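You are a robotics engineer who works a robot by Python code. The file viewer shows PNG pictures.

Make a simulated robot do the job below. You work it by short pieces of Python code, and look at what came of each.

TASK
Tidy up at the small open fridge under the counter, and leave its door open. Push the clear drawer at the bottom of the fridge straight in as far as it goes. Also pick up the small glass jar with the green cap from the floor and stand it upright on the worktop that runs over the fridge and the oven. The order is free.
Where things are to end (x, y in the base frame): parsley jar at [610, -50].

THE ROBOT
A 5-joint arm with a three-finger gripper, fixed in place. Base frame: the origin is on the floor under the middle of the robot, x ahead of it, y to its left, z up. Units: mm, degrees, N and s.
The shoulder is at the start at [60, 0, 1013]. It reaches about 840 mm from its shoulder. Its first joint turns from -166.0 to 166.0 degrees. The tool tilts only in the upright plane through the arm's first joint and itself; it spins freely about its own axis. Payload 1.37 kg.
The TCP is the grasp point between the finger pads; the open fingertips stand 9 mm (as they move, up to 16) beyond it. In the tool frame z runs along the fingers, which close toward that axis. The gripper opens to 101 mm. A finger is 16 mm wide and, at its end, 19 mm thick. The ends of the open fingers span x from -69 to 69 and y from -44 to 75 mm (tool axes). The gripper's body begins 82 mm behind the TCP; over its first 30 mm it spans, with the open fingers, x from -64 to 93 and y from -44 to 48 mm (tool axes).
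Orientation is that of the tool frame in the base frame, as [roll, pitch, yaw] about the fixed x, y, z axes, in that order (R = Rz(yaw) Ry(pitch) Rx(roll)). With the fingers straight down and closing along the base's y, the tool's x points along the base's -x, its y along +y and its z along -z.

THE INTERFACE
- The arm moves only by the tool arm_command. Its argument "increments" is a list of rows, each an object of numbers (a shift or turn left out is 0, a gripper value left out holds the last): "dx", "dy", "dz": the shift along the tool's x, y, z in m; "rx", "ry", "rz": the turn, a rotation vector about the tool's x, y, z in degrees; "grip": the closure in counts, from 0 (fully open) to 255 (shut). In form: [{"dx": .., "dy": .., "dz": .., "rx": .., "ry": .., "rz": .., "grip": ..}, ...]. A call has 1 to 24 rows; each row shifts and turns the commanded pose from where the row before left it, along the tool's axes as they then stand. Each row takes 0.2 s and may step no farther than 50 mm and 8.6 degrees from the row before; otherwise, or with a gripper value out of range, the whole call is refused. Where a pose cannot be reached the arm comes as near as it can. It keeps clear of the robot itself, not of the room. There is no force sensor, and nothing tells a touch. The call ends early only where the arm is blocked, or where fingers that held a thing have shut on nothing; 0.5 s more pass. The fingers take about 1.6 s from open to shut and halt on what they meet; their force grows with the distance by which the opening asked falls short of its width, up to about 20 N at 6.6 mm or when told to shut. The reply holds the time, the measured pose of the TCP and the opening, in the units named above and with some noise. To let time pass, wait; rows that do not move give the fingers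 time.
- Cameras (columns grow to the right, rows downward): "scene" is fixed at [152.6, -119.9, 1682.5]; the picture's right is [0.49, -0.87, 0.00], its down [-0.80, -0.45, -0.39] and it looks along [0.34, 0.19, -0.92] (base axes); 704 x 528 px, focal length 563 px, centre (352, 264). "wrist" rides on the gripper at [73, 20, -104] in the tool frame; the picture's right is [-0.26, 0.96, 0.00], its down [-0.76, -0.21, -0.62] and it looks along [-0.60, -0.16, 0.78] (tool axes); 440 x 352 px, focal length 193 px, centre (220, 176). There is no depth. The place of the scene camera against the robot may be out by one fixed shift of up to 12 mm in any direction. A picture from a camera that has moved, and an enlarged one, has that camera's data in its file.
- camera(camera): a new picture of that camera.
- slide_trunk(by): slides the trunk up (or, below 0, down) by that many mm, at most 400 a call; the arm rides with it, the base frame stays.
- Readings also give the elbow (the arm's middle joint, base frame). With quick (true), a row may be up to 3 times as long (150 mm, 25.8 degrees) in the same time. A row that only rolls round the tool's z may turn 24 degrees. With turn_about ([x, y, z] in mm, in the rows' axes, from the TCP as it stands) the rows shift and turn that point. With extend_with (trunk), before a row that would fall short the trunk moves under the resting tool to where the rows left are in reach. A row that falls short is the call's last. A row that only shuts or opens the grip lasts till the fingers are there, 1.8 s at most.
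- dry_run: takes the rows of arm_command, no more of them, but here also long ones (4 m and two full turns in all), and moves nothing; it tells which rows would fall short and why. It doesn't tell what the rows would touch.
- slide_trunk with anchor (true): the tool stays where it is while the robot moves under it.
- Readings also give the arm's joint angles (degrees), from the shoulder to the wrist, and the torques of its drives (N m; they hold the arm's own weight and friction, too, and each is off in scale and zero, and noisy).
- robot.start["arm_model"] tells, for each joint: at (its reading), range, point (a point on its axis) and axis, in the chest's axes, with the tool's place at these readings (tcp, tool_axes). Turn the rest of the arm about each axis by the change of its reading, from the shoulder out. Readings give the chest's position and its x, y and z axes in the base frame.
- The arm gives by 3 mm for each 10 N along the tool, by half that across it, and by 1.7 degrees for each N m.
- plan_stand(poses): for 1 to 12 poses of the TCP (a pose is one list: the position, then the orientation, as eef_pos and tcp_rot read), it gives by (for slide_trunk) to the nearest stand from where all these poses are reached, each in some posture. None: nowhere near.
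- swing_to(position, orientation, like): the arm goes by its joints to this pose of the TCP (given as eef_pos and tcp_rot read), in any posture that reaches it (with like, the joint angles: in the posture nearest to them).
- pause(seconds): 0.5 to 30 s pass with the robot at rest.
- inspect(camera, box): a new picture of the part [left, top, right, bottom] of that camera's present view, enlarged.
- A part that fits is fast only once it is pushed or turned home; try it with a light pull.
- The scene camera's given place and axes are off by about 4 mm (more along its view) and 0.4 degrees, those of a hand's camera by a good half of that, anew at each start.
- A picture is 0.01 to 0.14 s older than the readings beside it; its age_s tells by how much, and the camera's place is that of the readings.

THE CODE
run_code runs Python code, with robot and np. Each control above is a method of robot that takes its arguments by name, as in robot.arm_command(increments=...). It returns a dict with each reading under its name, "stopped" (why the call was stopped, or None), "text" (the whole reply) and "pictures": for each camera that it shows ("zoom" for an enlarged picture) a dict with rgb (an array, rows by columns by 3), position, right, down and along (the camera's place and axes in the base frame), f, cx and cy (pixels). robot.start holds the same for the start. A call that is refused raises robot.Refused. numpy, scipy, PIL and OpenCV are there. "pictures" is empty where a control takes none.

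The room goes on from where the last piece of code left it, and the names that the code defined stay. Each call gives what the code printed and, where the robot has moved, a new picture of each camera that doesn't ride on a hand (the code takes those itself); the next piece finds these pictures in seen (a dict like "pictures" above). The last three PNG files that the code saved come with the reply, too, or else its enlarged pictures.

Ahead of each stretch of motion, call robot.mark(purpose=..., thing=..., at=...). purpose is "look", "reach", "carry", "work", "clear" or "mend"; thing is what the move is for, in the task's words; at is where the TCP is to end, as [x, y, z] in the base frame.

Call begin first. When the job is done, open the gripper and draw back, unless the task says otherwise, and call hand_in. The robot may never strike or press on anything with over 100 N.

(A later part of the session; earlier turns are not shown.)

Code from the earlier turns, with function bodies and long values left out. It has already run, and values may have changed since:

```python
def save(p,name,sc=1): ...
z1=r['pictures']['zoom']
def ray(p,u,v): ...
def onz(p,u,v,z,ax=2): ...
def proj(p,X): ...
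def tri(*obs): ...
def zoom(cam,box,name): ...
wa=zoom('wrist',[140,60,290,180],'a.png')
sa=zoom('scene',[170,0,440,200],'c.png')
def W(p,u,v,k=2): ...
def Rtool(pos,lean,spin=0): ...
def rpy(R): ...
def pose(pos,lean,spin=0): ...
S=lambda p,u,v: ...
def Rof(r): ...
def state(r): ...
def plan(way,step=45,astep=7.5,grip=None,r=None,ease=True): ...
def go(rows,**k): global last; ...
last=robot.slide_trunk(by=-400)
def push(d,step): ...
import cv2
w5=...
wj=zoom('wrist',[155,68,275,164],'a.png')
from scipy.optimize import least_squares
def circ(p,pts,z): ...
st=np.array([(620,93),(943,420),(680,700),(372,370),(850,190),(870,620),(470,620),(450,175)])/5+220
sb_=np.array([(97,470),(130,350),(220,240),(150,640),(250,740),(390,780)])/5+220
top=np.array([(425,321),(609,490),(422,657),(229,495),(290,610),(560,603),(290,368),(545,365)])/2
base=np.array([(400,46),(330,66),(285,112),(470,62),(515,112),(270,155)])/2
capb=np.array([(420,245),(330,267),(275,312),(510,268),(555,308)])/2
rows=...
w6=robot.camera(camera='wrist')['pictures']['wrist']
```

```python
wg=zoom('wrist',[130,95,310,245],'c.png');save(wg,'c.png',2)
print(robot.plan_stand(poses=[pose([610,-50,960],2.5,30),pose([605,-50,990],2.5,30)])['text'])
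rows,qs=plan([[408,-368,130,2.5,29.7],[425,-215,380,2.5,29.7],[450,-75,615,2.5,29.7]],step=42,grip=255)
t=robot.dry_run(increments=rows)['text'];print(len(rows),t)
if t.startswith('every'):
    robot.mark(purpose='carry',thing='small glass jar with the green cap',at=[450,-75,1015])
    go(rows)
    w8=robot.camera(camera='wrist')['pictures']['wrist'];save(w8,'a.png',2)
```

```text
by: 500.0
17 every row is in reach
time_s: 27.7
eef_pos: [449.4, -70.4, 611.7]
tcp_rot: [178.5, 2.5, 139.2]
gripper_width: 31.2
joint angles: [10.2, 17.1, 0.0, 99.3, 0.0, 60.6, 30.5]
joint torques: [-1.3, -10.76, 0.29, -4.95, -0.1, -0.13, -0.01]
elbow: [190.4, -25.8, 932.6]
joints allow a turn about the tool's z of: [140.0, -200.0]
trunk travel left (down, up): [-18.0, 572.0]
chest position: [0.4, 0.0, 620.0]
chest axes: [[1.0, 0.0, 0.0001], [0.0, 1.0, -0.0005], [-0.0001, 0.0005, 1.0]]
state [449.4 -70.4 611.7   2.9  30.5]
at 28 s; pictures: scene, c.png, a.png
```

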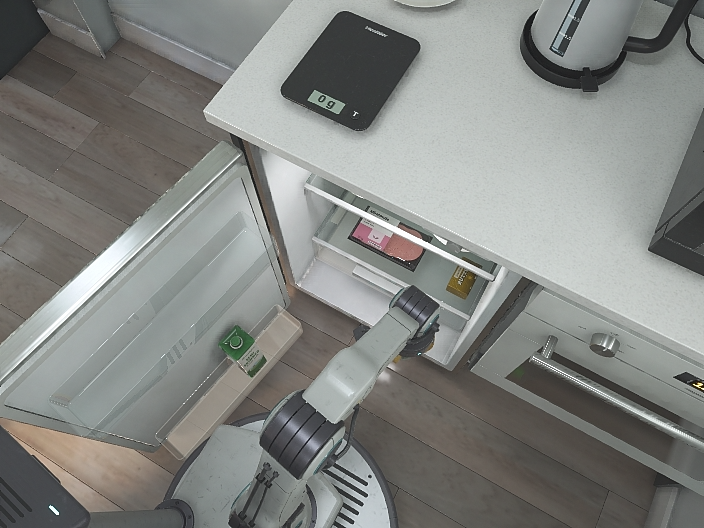

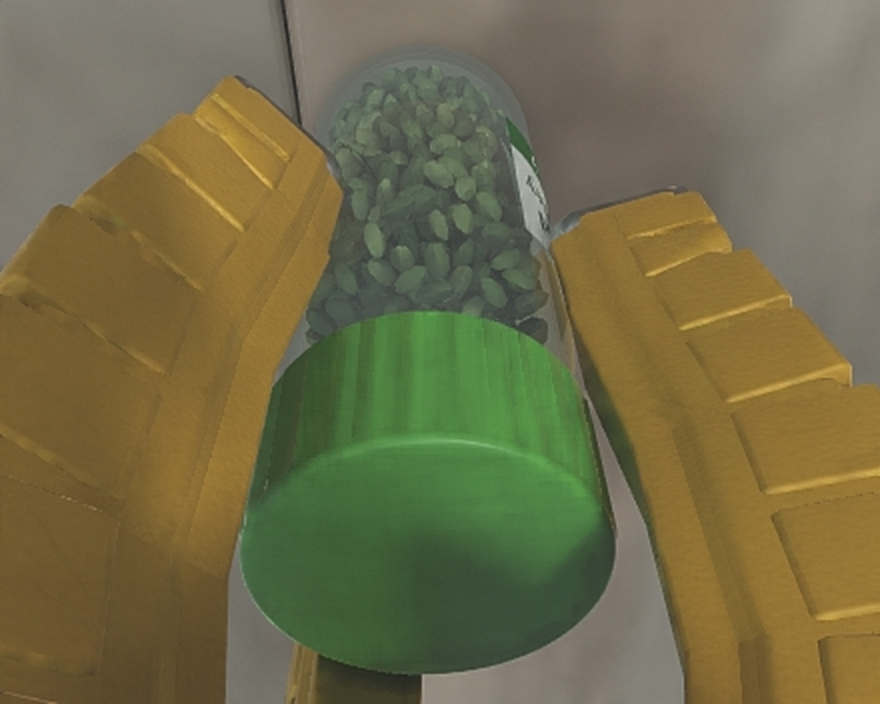

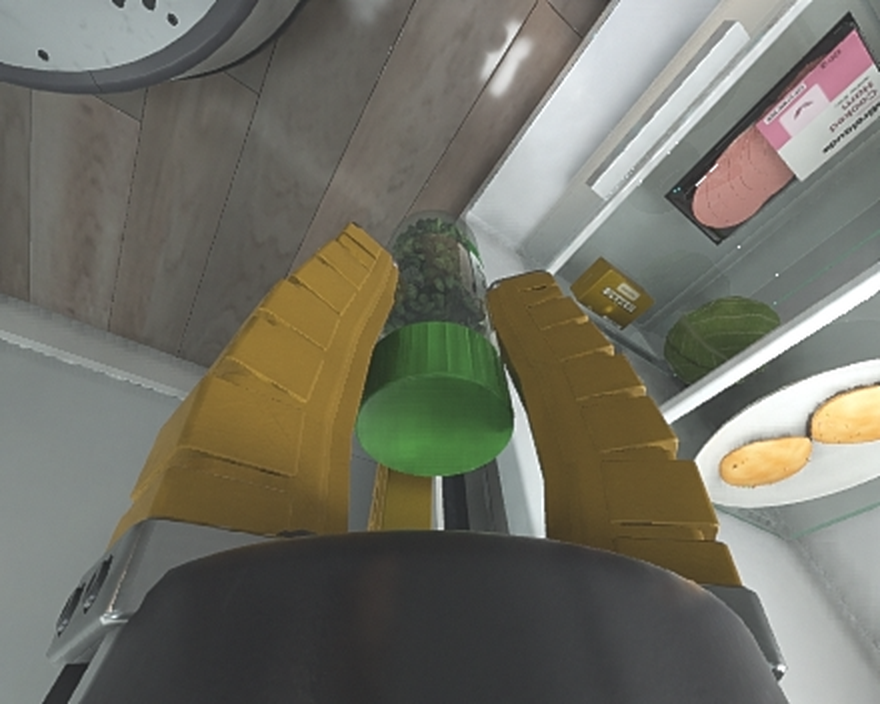

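```python
last=robot.slide_trunk(by=400);print(last['text']);print(state(last).round(1))
w9=robot.camera(camera='wrist')['pictures']['wrist'];save(w9,'a.png',2)
wh=zoom('wrist',[130,95,310,245],'c.png');save(wh,'c.png',2)
for zz in (975,990,1010,1030):
    rows,qs=plan([[560,-54,1005,2,30],[610,-50,zz,1,30]],step=35,grip=255)
    print(zz,robot.dry_run(increments=rows)['text'])
```

```text
time_s: 33.0
eef_pos: [449.8, -69.1, 1010.3]
tcp_rot: [178.6, 2.4, 139.3]
gripper_width: 31.2
joint angles: [10.2, 17.2, 0.0, 99.4, 0.0, 60.6, 30.6]
joint torques: [-1.09, -11.5, 0.63, -5.21, -0.18, 0.12, -0.07]
elbow: [190.7, -23.1, 1332.2]
trunk travel left (down, up): [-418.0, 172.0]
chest position: [-0.4, 0.8, 1018.1]
chest axes: [[1.0, 0.0, 0.0001], [0.0, 1.0, -0.0005], [-0.0001, 0.0005, 1.0]]
[ 449.8  -69.1 1010.3    2.8   30.6]
975 every row is in reach
990 every row is in reach
1010 every row is in reach
1030 every row is in reach
at 33 s; pictures: scene, a.png, c.png
```

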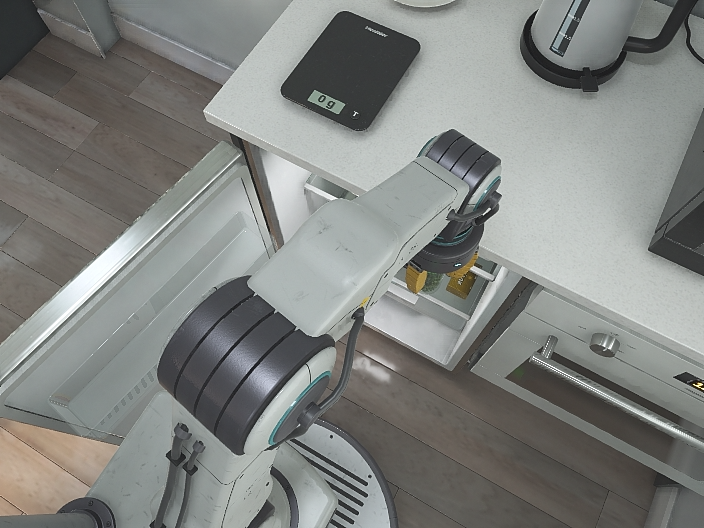

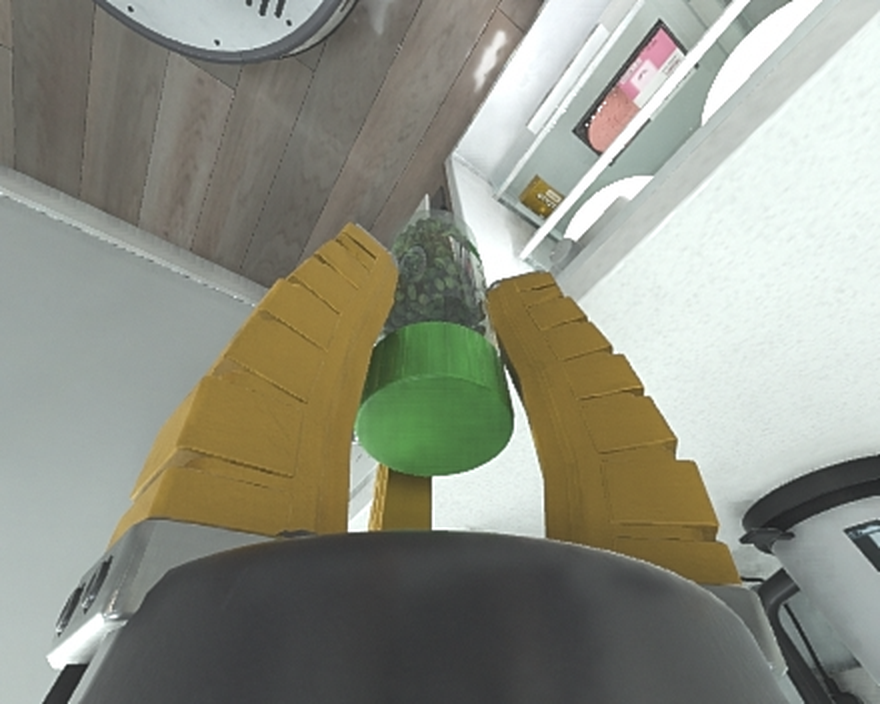

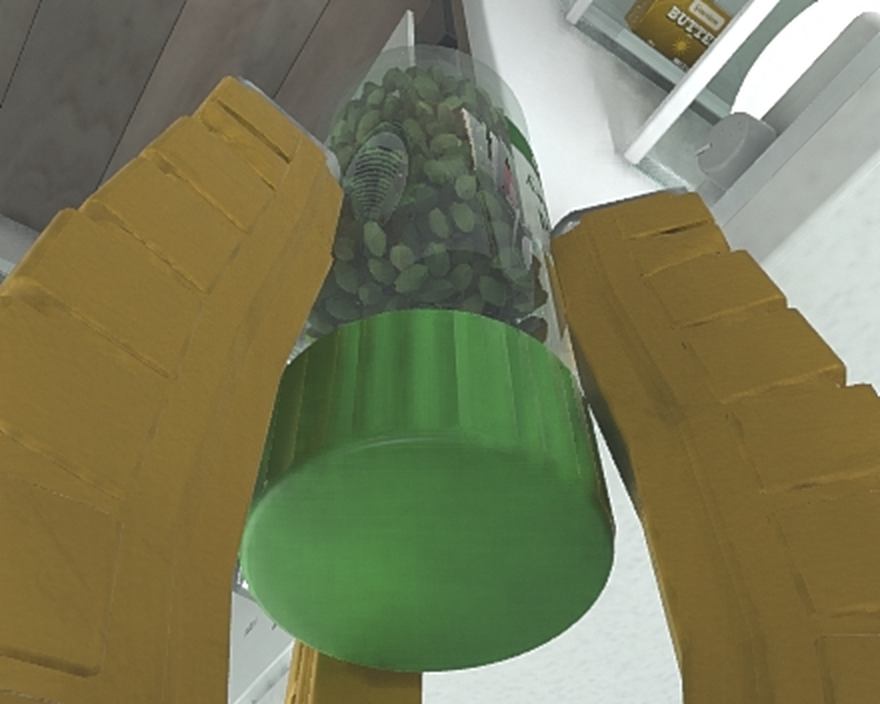

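```python
for z in (892,896,900,904):
    print(z,'w9',onz(*W(w9,578,299),z).round(1),onz(*W(w9,879,9),z).round(1),'w0',onz(*W(wa,97,633),z).round(1),onz(*W(wa,879,451),z).round(1),'scene',onz(sa,87,289,z).round(1))
# jar pose in hand
def fitjar(p,top,capb,base,x0):
    def res(a):
        c=a[:3];n=np.array([a[3],a[4],1.]);n/=np.linalg.norm(n);out=[]
        for pts,h,r in ((top,99.5,20.45),(capb,79.5,20.7),(base,1,21.5)):
            for u,v in pts:
                o,d=ray(p,u/2,v/2);cc=c+n*h;X=o+d*((cc-o)@n)/(d@n);out.append(np.linalg.norm(X-cc)-r)
        return out
    r=least_squares(res,np.r_[x0,0,0]);return r.x[:3].round(1),np.degrees(r.x[3:]).round(1),np.abs(r.fun).max().round(2)
print(fitjar(wh,[(430,436),(613,542),(425,671),(241,550),(300,638),(560,635)],[(430,309),(330,333),(285,370),(530,335),(575,378)],[(420,44),(365,62),(335,105),(480,62),(515,105)],[450,-69,948]))
print(fitjar(wg,[(430,438),(615,545),(425,673),(240,552),(300,641),(560,637)],[(430,311),(330,335),(285,372),(530,337),(575,380)],[(420,45),(365,62),(335,100),(480,62),(515,105)],[409,-375,0]))
print(fitjar(w6,[(456,370),(537,417),(458,472),(377,421)],[(452,318),(405,333),(497,330)],[(440,206),(410,220),(472,220)],[409,-375,0]))
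```

```text
892 w9 [565.8 -69.6 892. ] [565.7 107.9 892. ] w0 [568.  -30.5 892. ] [568.8 328.4 892. ] scene [568.9 407.8 892. ]
896 w9 [562.8 -68.5 896. ] [562.7 105.8 896. ] w0 [565.6 -28.1 896. ] [566.5 327.4 896. ] scene [566.8 405.1 896. ]
900 w9 [559.8 -67.3 900. ] [559.8 103.7 900. ] w0 [563.2 -25.8 900. ] [564.1 326.4 900. ] scene [564.7 402.4 900. ]
904 w9 [556.9 -66.2 904. ] [556.8 101.6 904. ] w0 [560.9 -23.4 904. ] [561.7 325.4 904. ] scene [562.6 399.8 904. ]
(array([449.7, -73.8, 949.3]), array([-0.9, -0.3]), np.float64(1.47))
(array([ 406.4, -376. ,    2. ]), array([-0.7,  0. ]), np.float64(1.2))
(array([ 409.7, -375.9,    0.9]), array([ 0.5, -0.1]), np.float64(0.78))
at 33 s; pictures: none, as the robot has not moved
```

```python
robot.mark(purpose='carry',thing='small glass jar with the green cap',at=[610,-48,960])
rows,qs=plan([[560,-54,1003,2,30.5],[610,-48,980,1.7,30.5]],step=32,grip=255)
go(rows)
w10=robot.camera(camera='wrist')['pictures']['wrist'];save(w10,'a.png',2)
s10=zoom('scene',[400,110,600,260],'b.png');save(s10,'b.png',1.5)
```

```text
time_s: 35.4
eef_pos: [611.2, -50.6, 981.5]
tcp_rot: [179.4, 1.2, 144.6]
gripper_width: 31.2
joint angles: [5.2, 49.8, 0.0, 46.3, 0.0, 82.5, 30.2]
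joint torques: [-0.64, -17.26, 0.18, -5.41, -0.17, 0.11, -0.07]
elbow: [339.2, -24.7, 1213.5]
joints allow a turn about the tool's z of: [140.0, -200.0]
trunk travel left (down, up): [-418.0, 172.0]
chest position: [0.3, 1.1, 1018.5]
chest axes: [[1.0, 0.0, -0.0005], [0.0, 1.0, -0.0005], [0.0005, 0.0005, 1.0]]
state [611.2 -50.6 981.5   1.3  30.1]
at 35 s; pictures: scene, a.png, b.png
```

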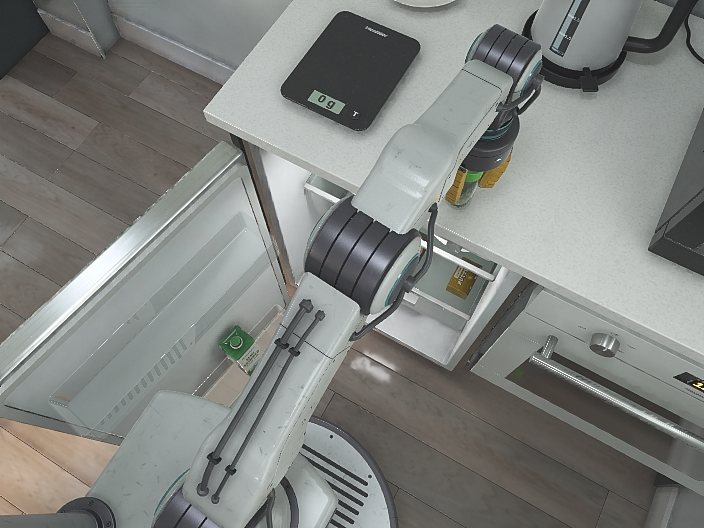

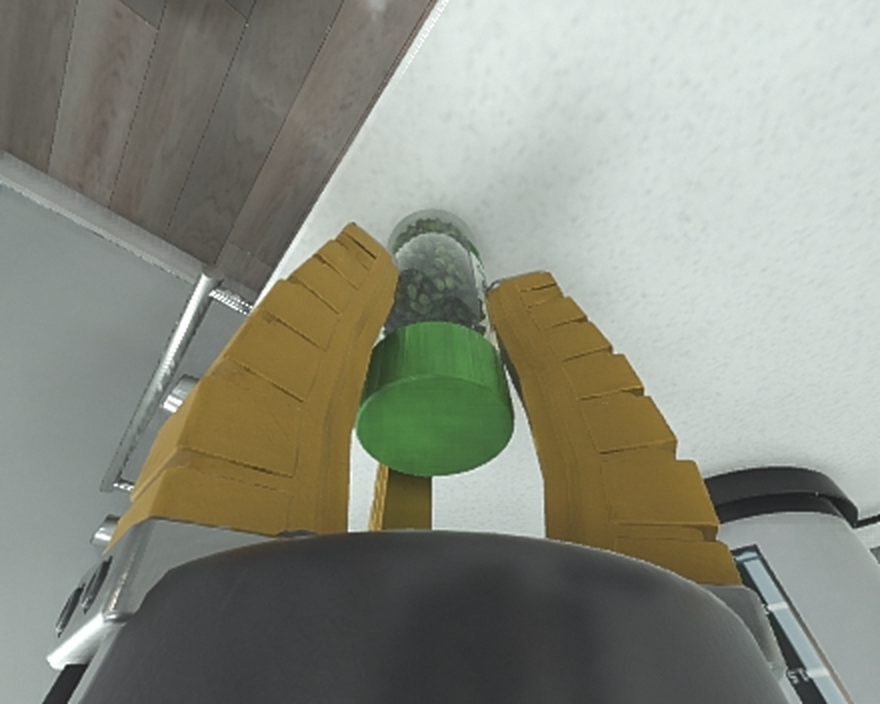

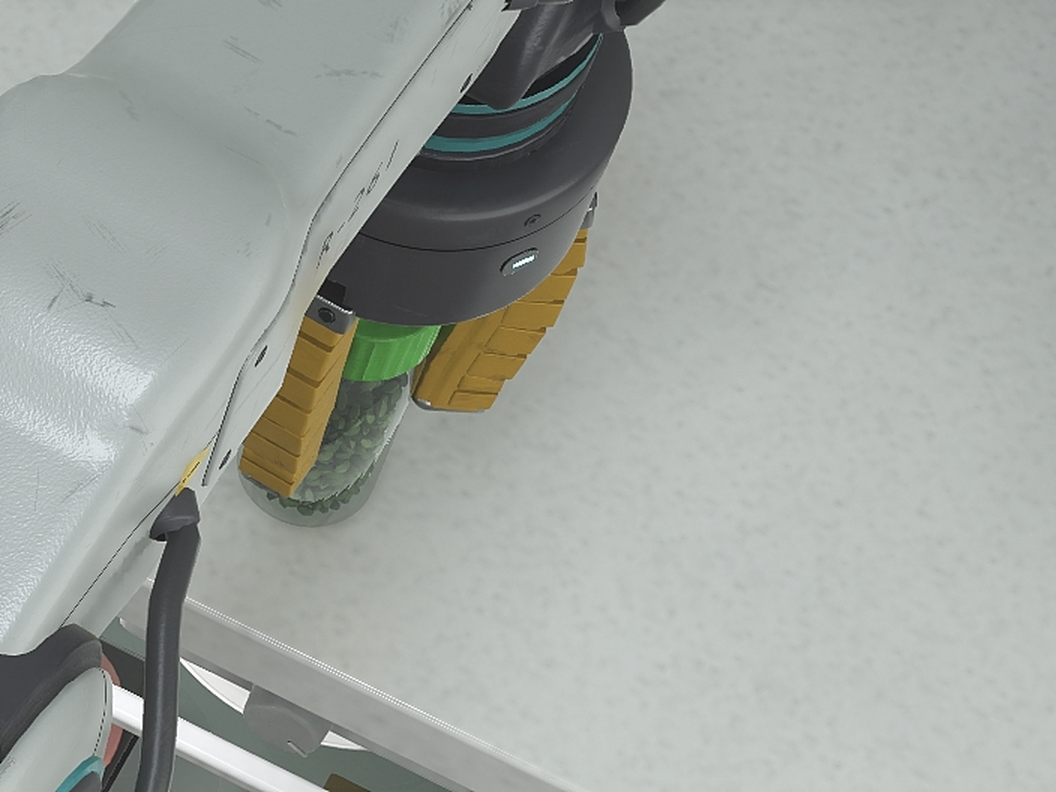

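```python
we=zoom('wrist',[120,0,260,140],'a.png');save(we,'a.png',2)
print(w10['position'])
for z in (865,892,896,900): print(z,onz(*W(w10,446,0),z).round(1),onz(*W(w10,407,68),z).round(1),'outer',onz(*W(w10,439,0),z).round(1),onz(*W(w10,258,297),z).round(1))
print(circ(s10,np.array([(305,526),(345,516),(372,488),(270,517),(250,498)])/1.5,920.5),onz(*S(s10,340,680),897),onz(*S(s10,340,680),900))
```

```text
[ 559.4    7.7 1084.6]
865 [556.6  20.5 865. ] [557.5  -8.6 865. ] outer [554.3  18.6 865. ] [ 553.5 -167.6  865. ]
892 [556.9  18.9 892. ] [557.7  -6.6 892. ] outer [554.9  17.3 892. ] [ 554.3 -146.1  892. ]
896 [557.   18.7 896. ] [557.8  -6.3 896. ] outer [555.   17.1 896. ] [ 554.4 -142.9  896. ]
900 [557.   18.5 900. ] [557.8  -6.  900. ] outer [555.1  16.9 900. ] [ 554.5 -139.7  900. ]
(array([610.7, -50.3,  20.5]), np.float64(0.4)) [564.39712187 -87.88233218 897.        ] [562.82437666 -88.00461481 900.        ]
at 35 s; pictures: a.png
```

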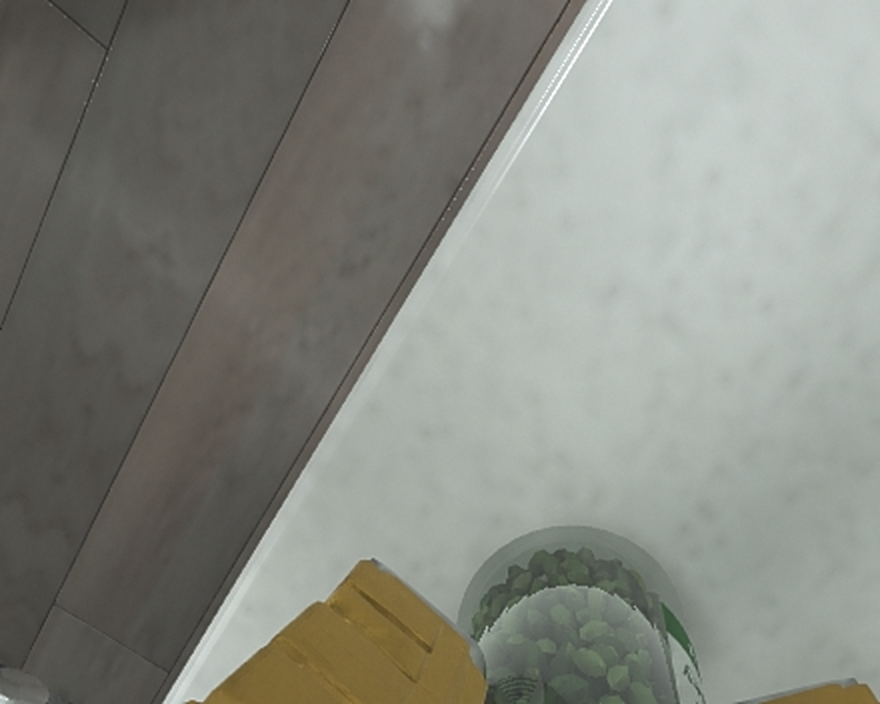

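```python
def ortho(p,z,xr,yr,res=0.7):
    xs=np.arange(*xr,res);ys=np.arange(*yr,res);X,Y=np.meshgrid(xs,ys)
    d=np.stack([X,Y,np.full_like(X,z)],-1)-p['position'];k=d@p['along']
    u=p['cx']+p['f']*(d@p['right'])/k-0.5;v=p['cy']+p['f']*(d@p['down'])/k-0.5
    g=cv2.remap(p['rgb'].astype('float32').mean(2),u.astype('float32'),v.astype('float32'),cv2.INTER_LINEAR,borderMode=cv2.BORDER_REPLICATE)
    return cv2.GaussianBlur(g,(0,0),1.3)-cv2.GaussianBlur(g,(0,0),6)
for z in range(896,916,2):
    A=ortho(w9,z,(590,660),(0,70));B=ortho(w10,z,(576,674),(-14,84))
    m=cv2.matchTemplate(B,A,cv2.TM_CCOEFF_NORMED);j,i=np.unravel_index(m.argmax(),m.shape)
    print(z,round(float(m.max()),2),round((i-20)*.7,1),round((j-20)*.7,1))
wk=zoom('wrist',[130,95,310,245],'c.png');save(wk,'c.png',2)
print(fitjar(wk,[(430,436),(613,542),(425,671),(241,550),(300,638),(560,635)],[(430,309),(330,333),(285,370),(530,335),(575,378)],[(420,44),(365,62),(335,105),(480,62),(515,105)],[610,-50,920]))
```

```text
896 0.85 -9.8 -0.7
898 0.85 -8.4 -0.7
900 0.86 -7.0 -0.7
902 0.85 -5.6 -0.7
904 0.85 -4.2 0.0
906 0.85 -2.8 0.0
908 0.86 -0.7 0.0
910 0.86 0.7 0.0
912 0.86 2.1 0.0
914 0.84 3.5 0.0
(array([608.6, -53.2, 920.6]), array([ 0.6, -0.6]), np.float64(1.47))
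at 35 s; pictures: c.png
```

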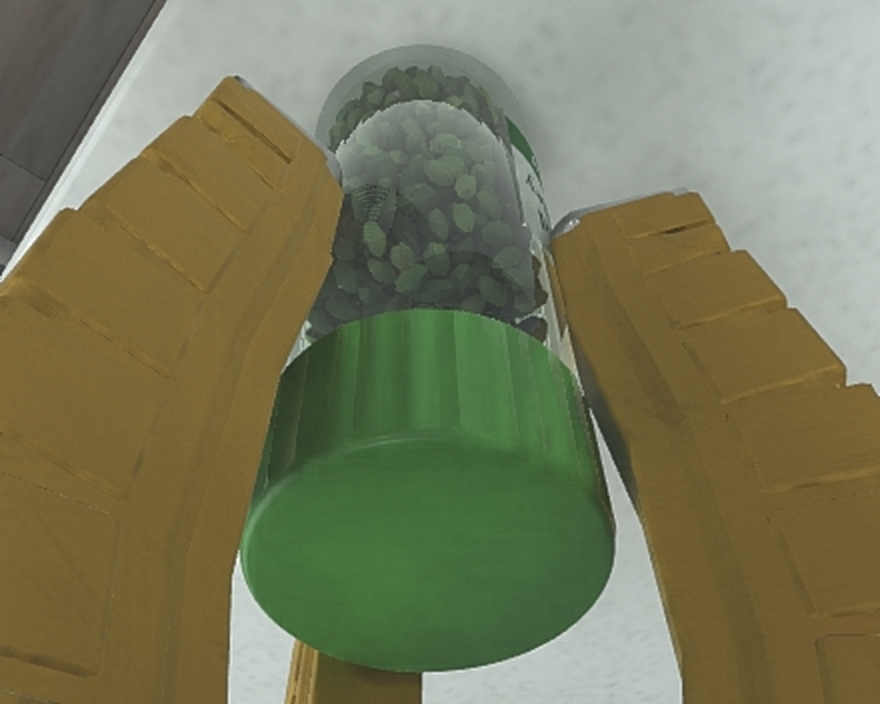

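```python
robot.mark(purpose='carry',thing='small glass jar with the green cap',at=[611,-49.5,969])
rows,qs=plan([[611,-49.5,969,1.6,30.1]],step=4.5,grip=255)
go(rows)
w11=robot.camera(camera='wrist')['pictures']['wrist']
wl=zoom('wrist',[130,95,310,245],'c.png');save(wl,'c.png',2)
s11=zoom('scene',[420,150,540,240],'b.png');save(s11,'b.png',1.5)
```

```text
time_s: 36.7
eef_pos: [608.0, -48.1, 972.7]
tcp_rot: [178.9, 1.8, 144.7]
gripper_width: 34.0
joint angles: [5.0, 48.7, 0.0, 50.8, 0.0, 78.4, 30.3]
joint torques: [-0.43, -12.46, 0.06, -2.58, -0.13, -0.04, -0.07]
elbow: [339.1, -27.8, 1217.5]
joints allow a turn about the tool's z of: [140.0, -200.0]
trunk travel left (down, up): [-418.0, 172.0]
chest position: [-0.7, -0.0, 1018.9]
chest axes: [[1.0, 0.0001, 0.0004], [-0.0001, 1.0, -0.0008], [-0.0004, 0.0008, 1.0]]
state [608.  -48.1 972.7   2.1  30.3]
at 37 s; pictures: scene, c.png, b.png
```

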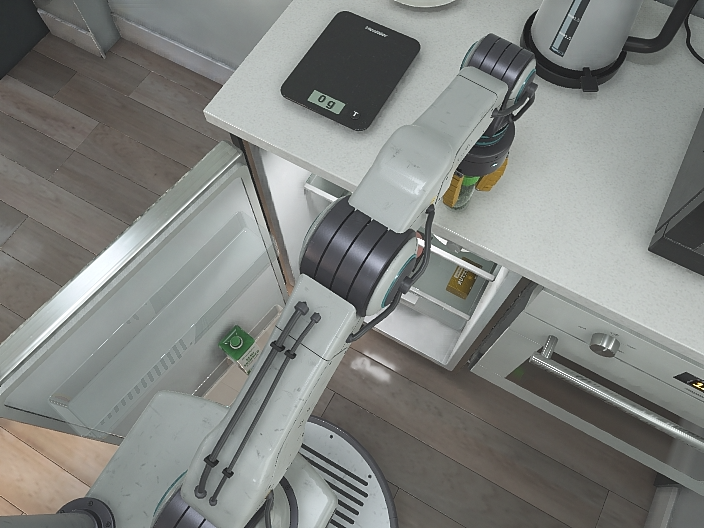

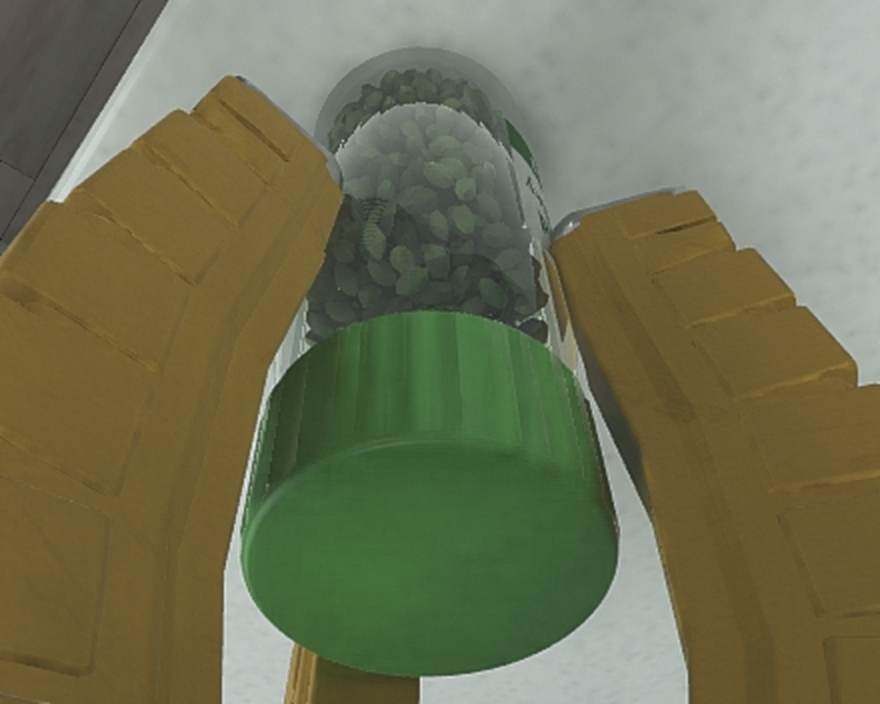

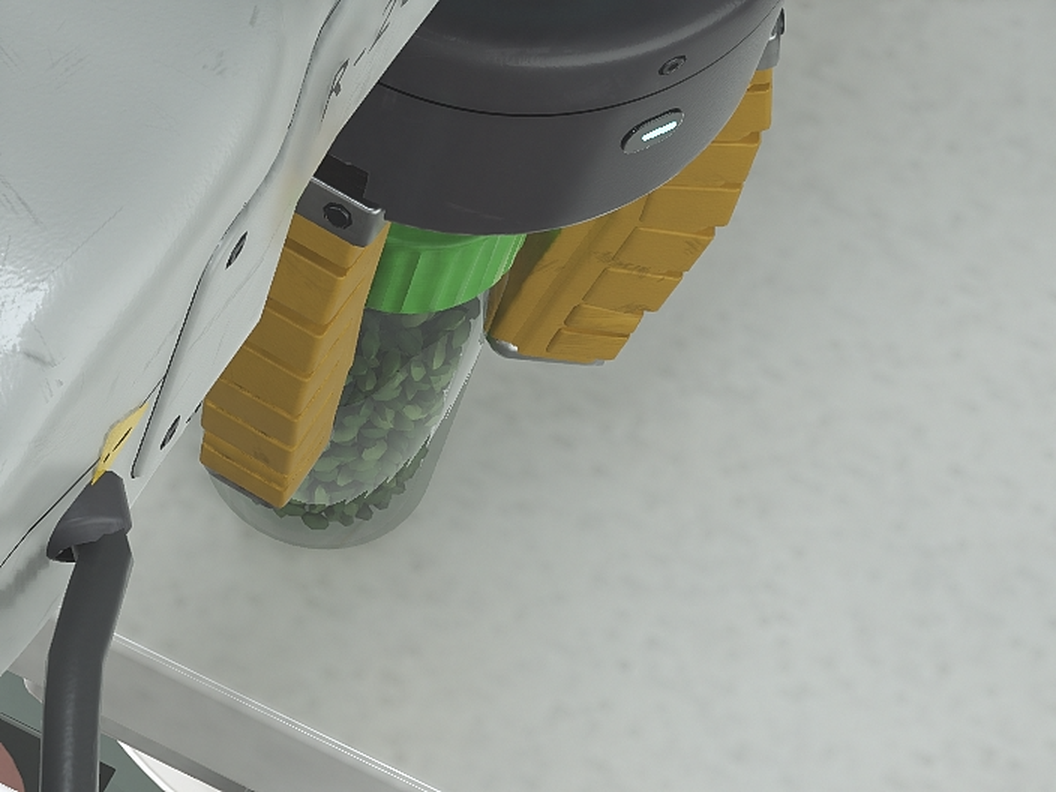

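```python
way=[[603,-48,1035,4,30.3],[565,-45,1082,5,30.3],[480,-38,1105,5,30.3]]
rows,qs=plan(way,step=35,grip=0)
rows=[{'grip':0}]+rows
t=robot.dry_run(increments=rows)['text'];print(t);print(qs.round())
if t.startswith('every'):
    robot.mark(purpose='clear',thing='small glass jar with the green cap',at=[480,-38,1105])
    go(rows)
    w12=robot.camera(camera='wrist')['pictures']['wrist'];save(w12,'a.png',2)
    s12=zoom('scene',[380,120,580,270],'b.png');save(s12,'b.png',1.5)
    b=zoom('scene',[380,265,480,340],'c.png');save(b,'c.png',1.5)
```

```text
every row is in reach
[[ 608.  -48.  986.    3.   30.]
 [ 606.  -48. 1013.    3.   30.]
 [ 600.  -48. 1045.    4.   30.]
 [ 579.  -46. 1072.    5.   30.]
 [ 551.  -44. 1089.    5.   30.]
 [ 520.  -41. 1100.    5.   30.]
 [ 493.  -39. 1104.    5.   30.]
 [ 480.  -38. 1105.    5.   30.]]
time_s: 40.6
eef_pos: [482.4, -38.5, 1101.8]
tcp_rot: [177.7, 3.9, 144.7]
gripper_width: 98.0
joint angles: [5.3, 18.5, 0.0, 77.3, 0.0, 79.6, 30.0]
joint torques: [-1.22, -10.39, 0.18, -5.05, -0.17, 0.06, -0.07]
elbow: [198.7, -13.4, 1328.9]
joints allow a turn about the tool's z of: [140.0, -200.0]
trunk travel left (down, up): [-418.0, 172.0]
chest position: [-0.5, -0.2, 1018.7]
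chest axes: [[1.0, 0.0, 0.0001], [0.0, 1.0, -0.0006], [-0.0001, 0.0006, 1.0]]
state [ 482.4  -38.5 1101.8    4.5   30. ]
at 41 s; pictures: scene, a.png, b.png, c.png
```

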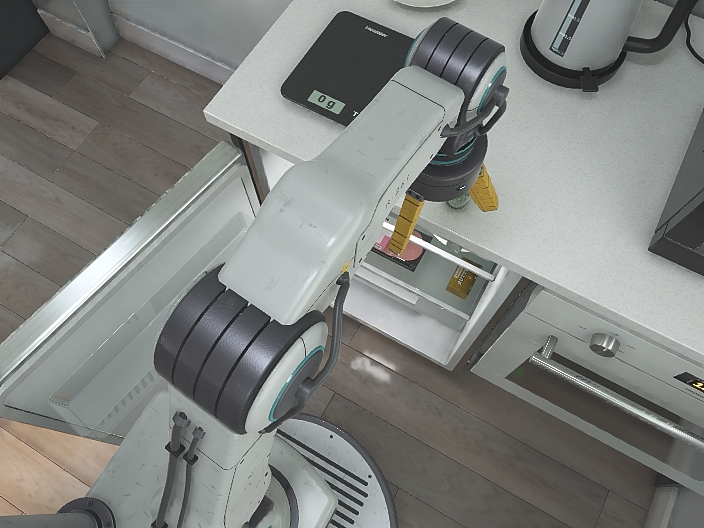

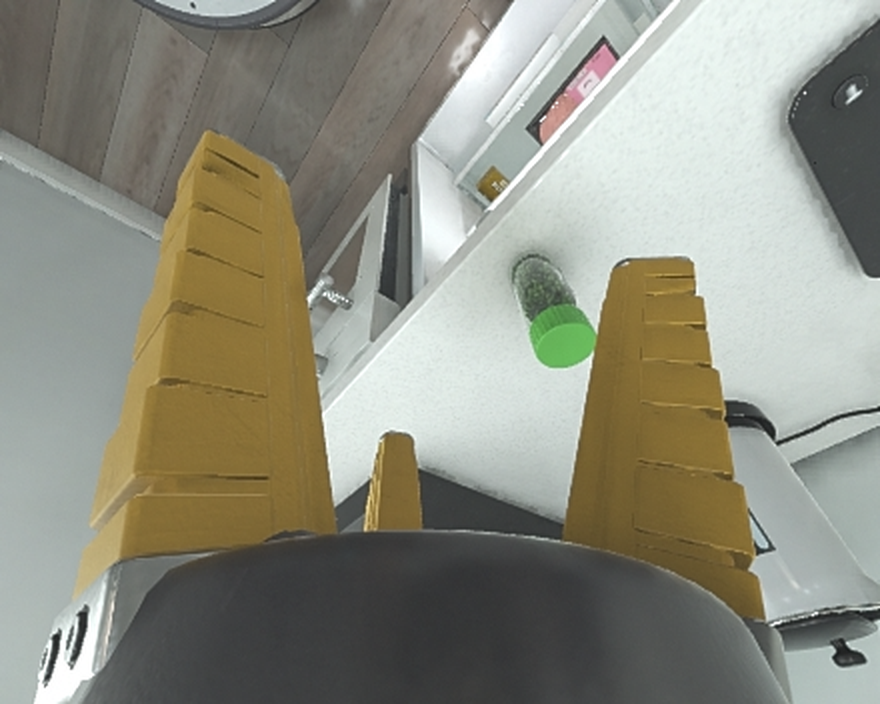

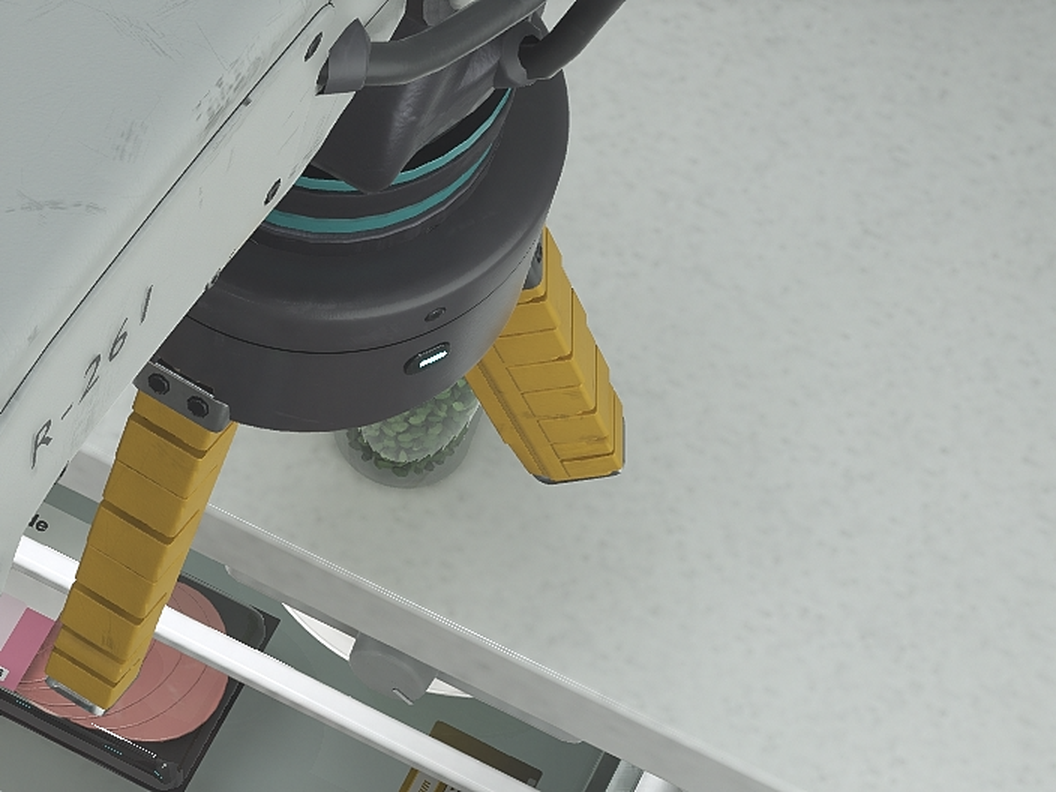

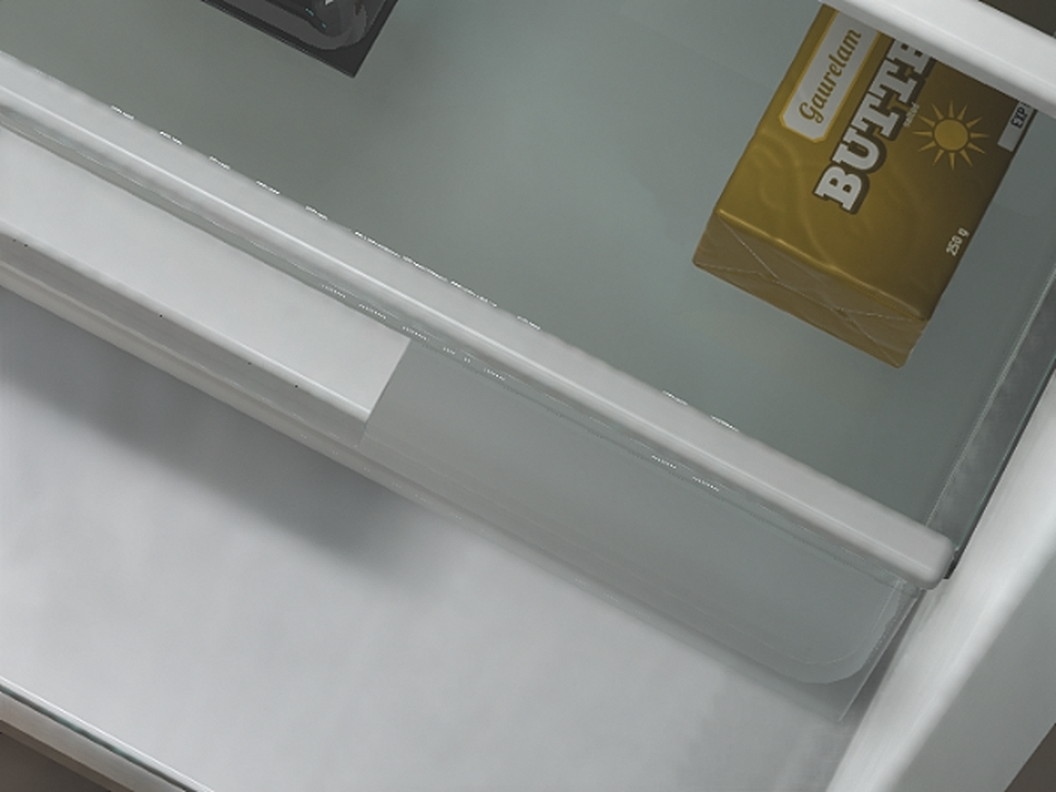

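```python
print('cap',onz(*W(w12,566,344),1009).round(1))
print('base',circ(s12,np.array([(400,488),(360,477),(337,450),(445,477),(470,450)])/1.5,911))
wf=zoom('wrist',[235,118,325,190],'a.png');save(wf,'a.png',2)
```

```text
cap [ 607.6  -49.4 1009. ]
base (array([611. , -48.8,  21.5]), np.float64(0.5))
at 41 s; pictures: a.png
```

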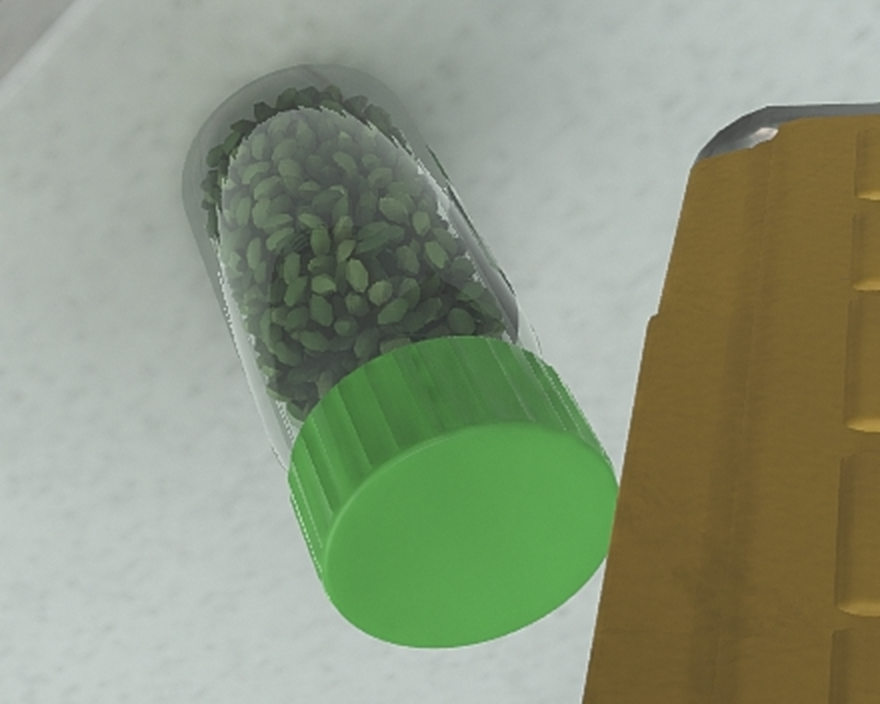

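Request:
hand_in()

```text
Handed in.
```

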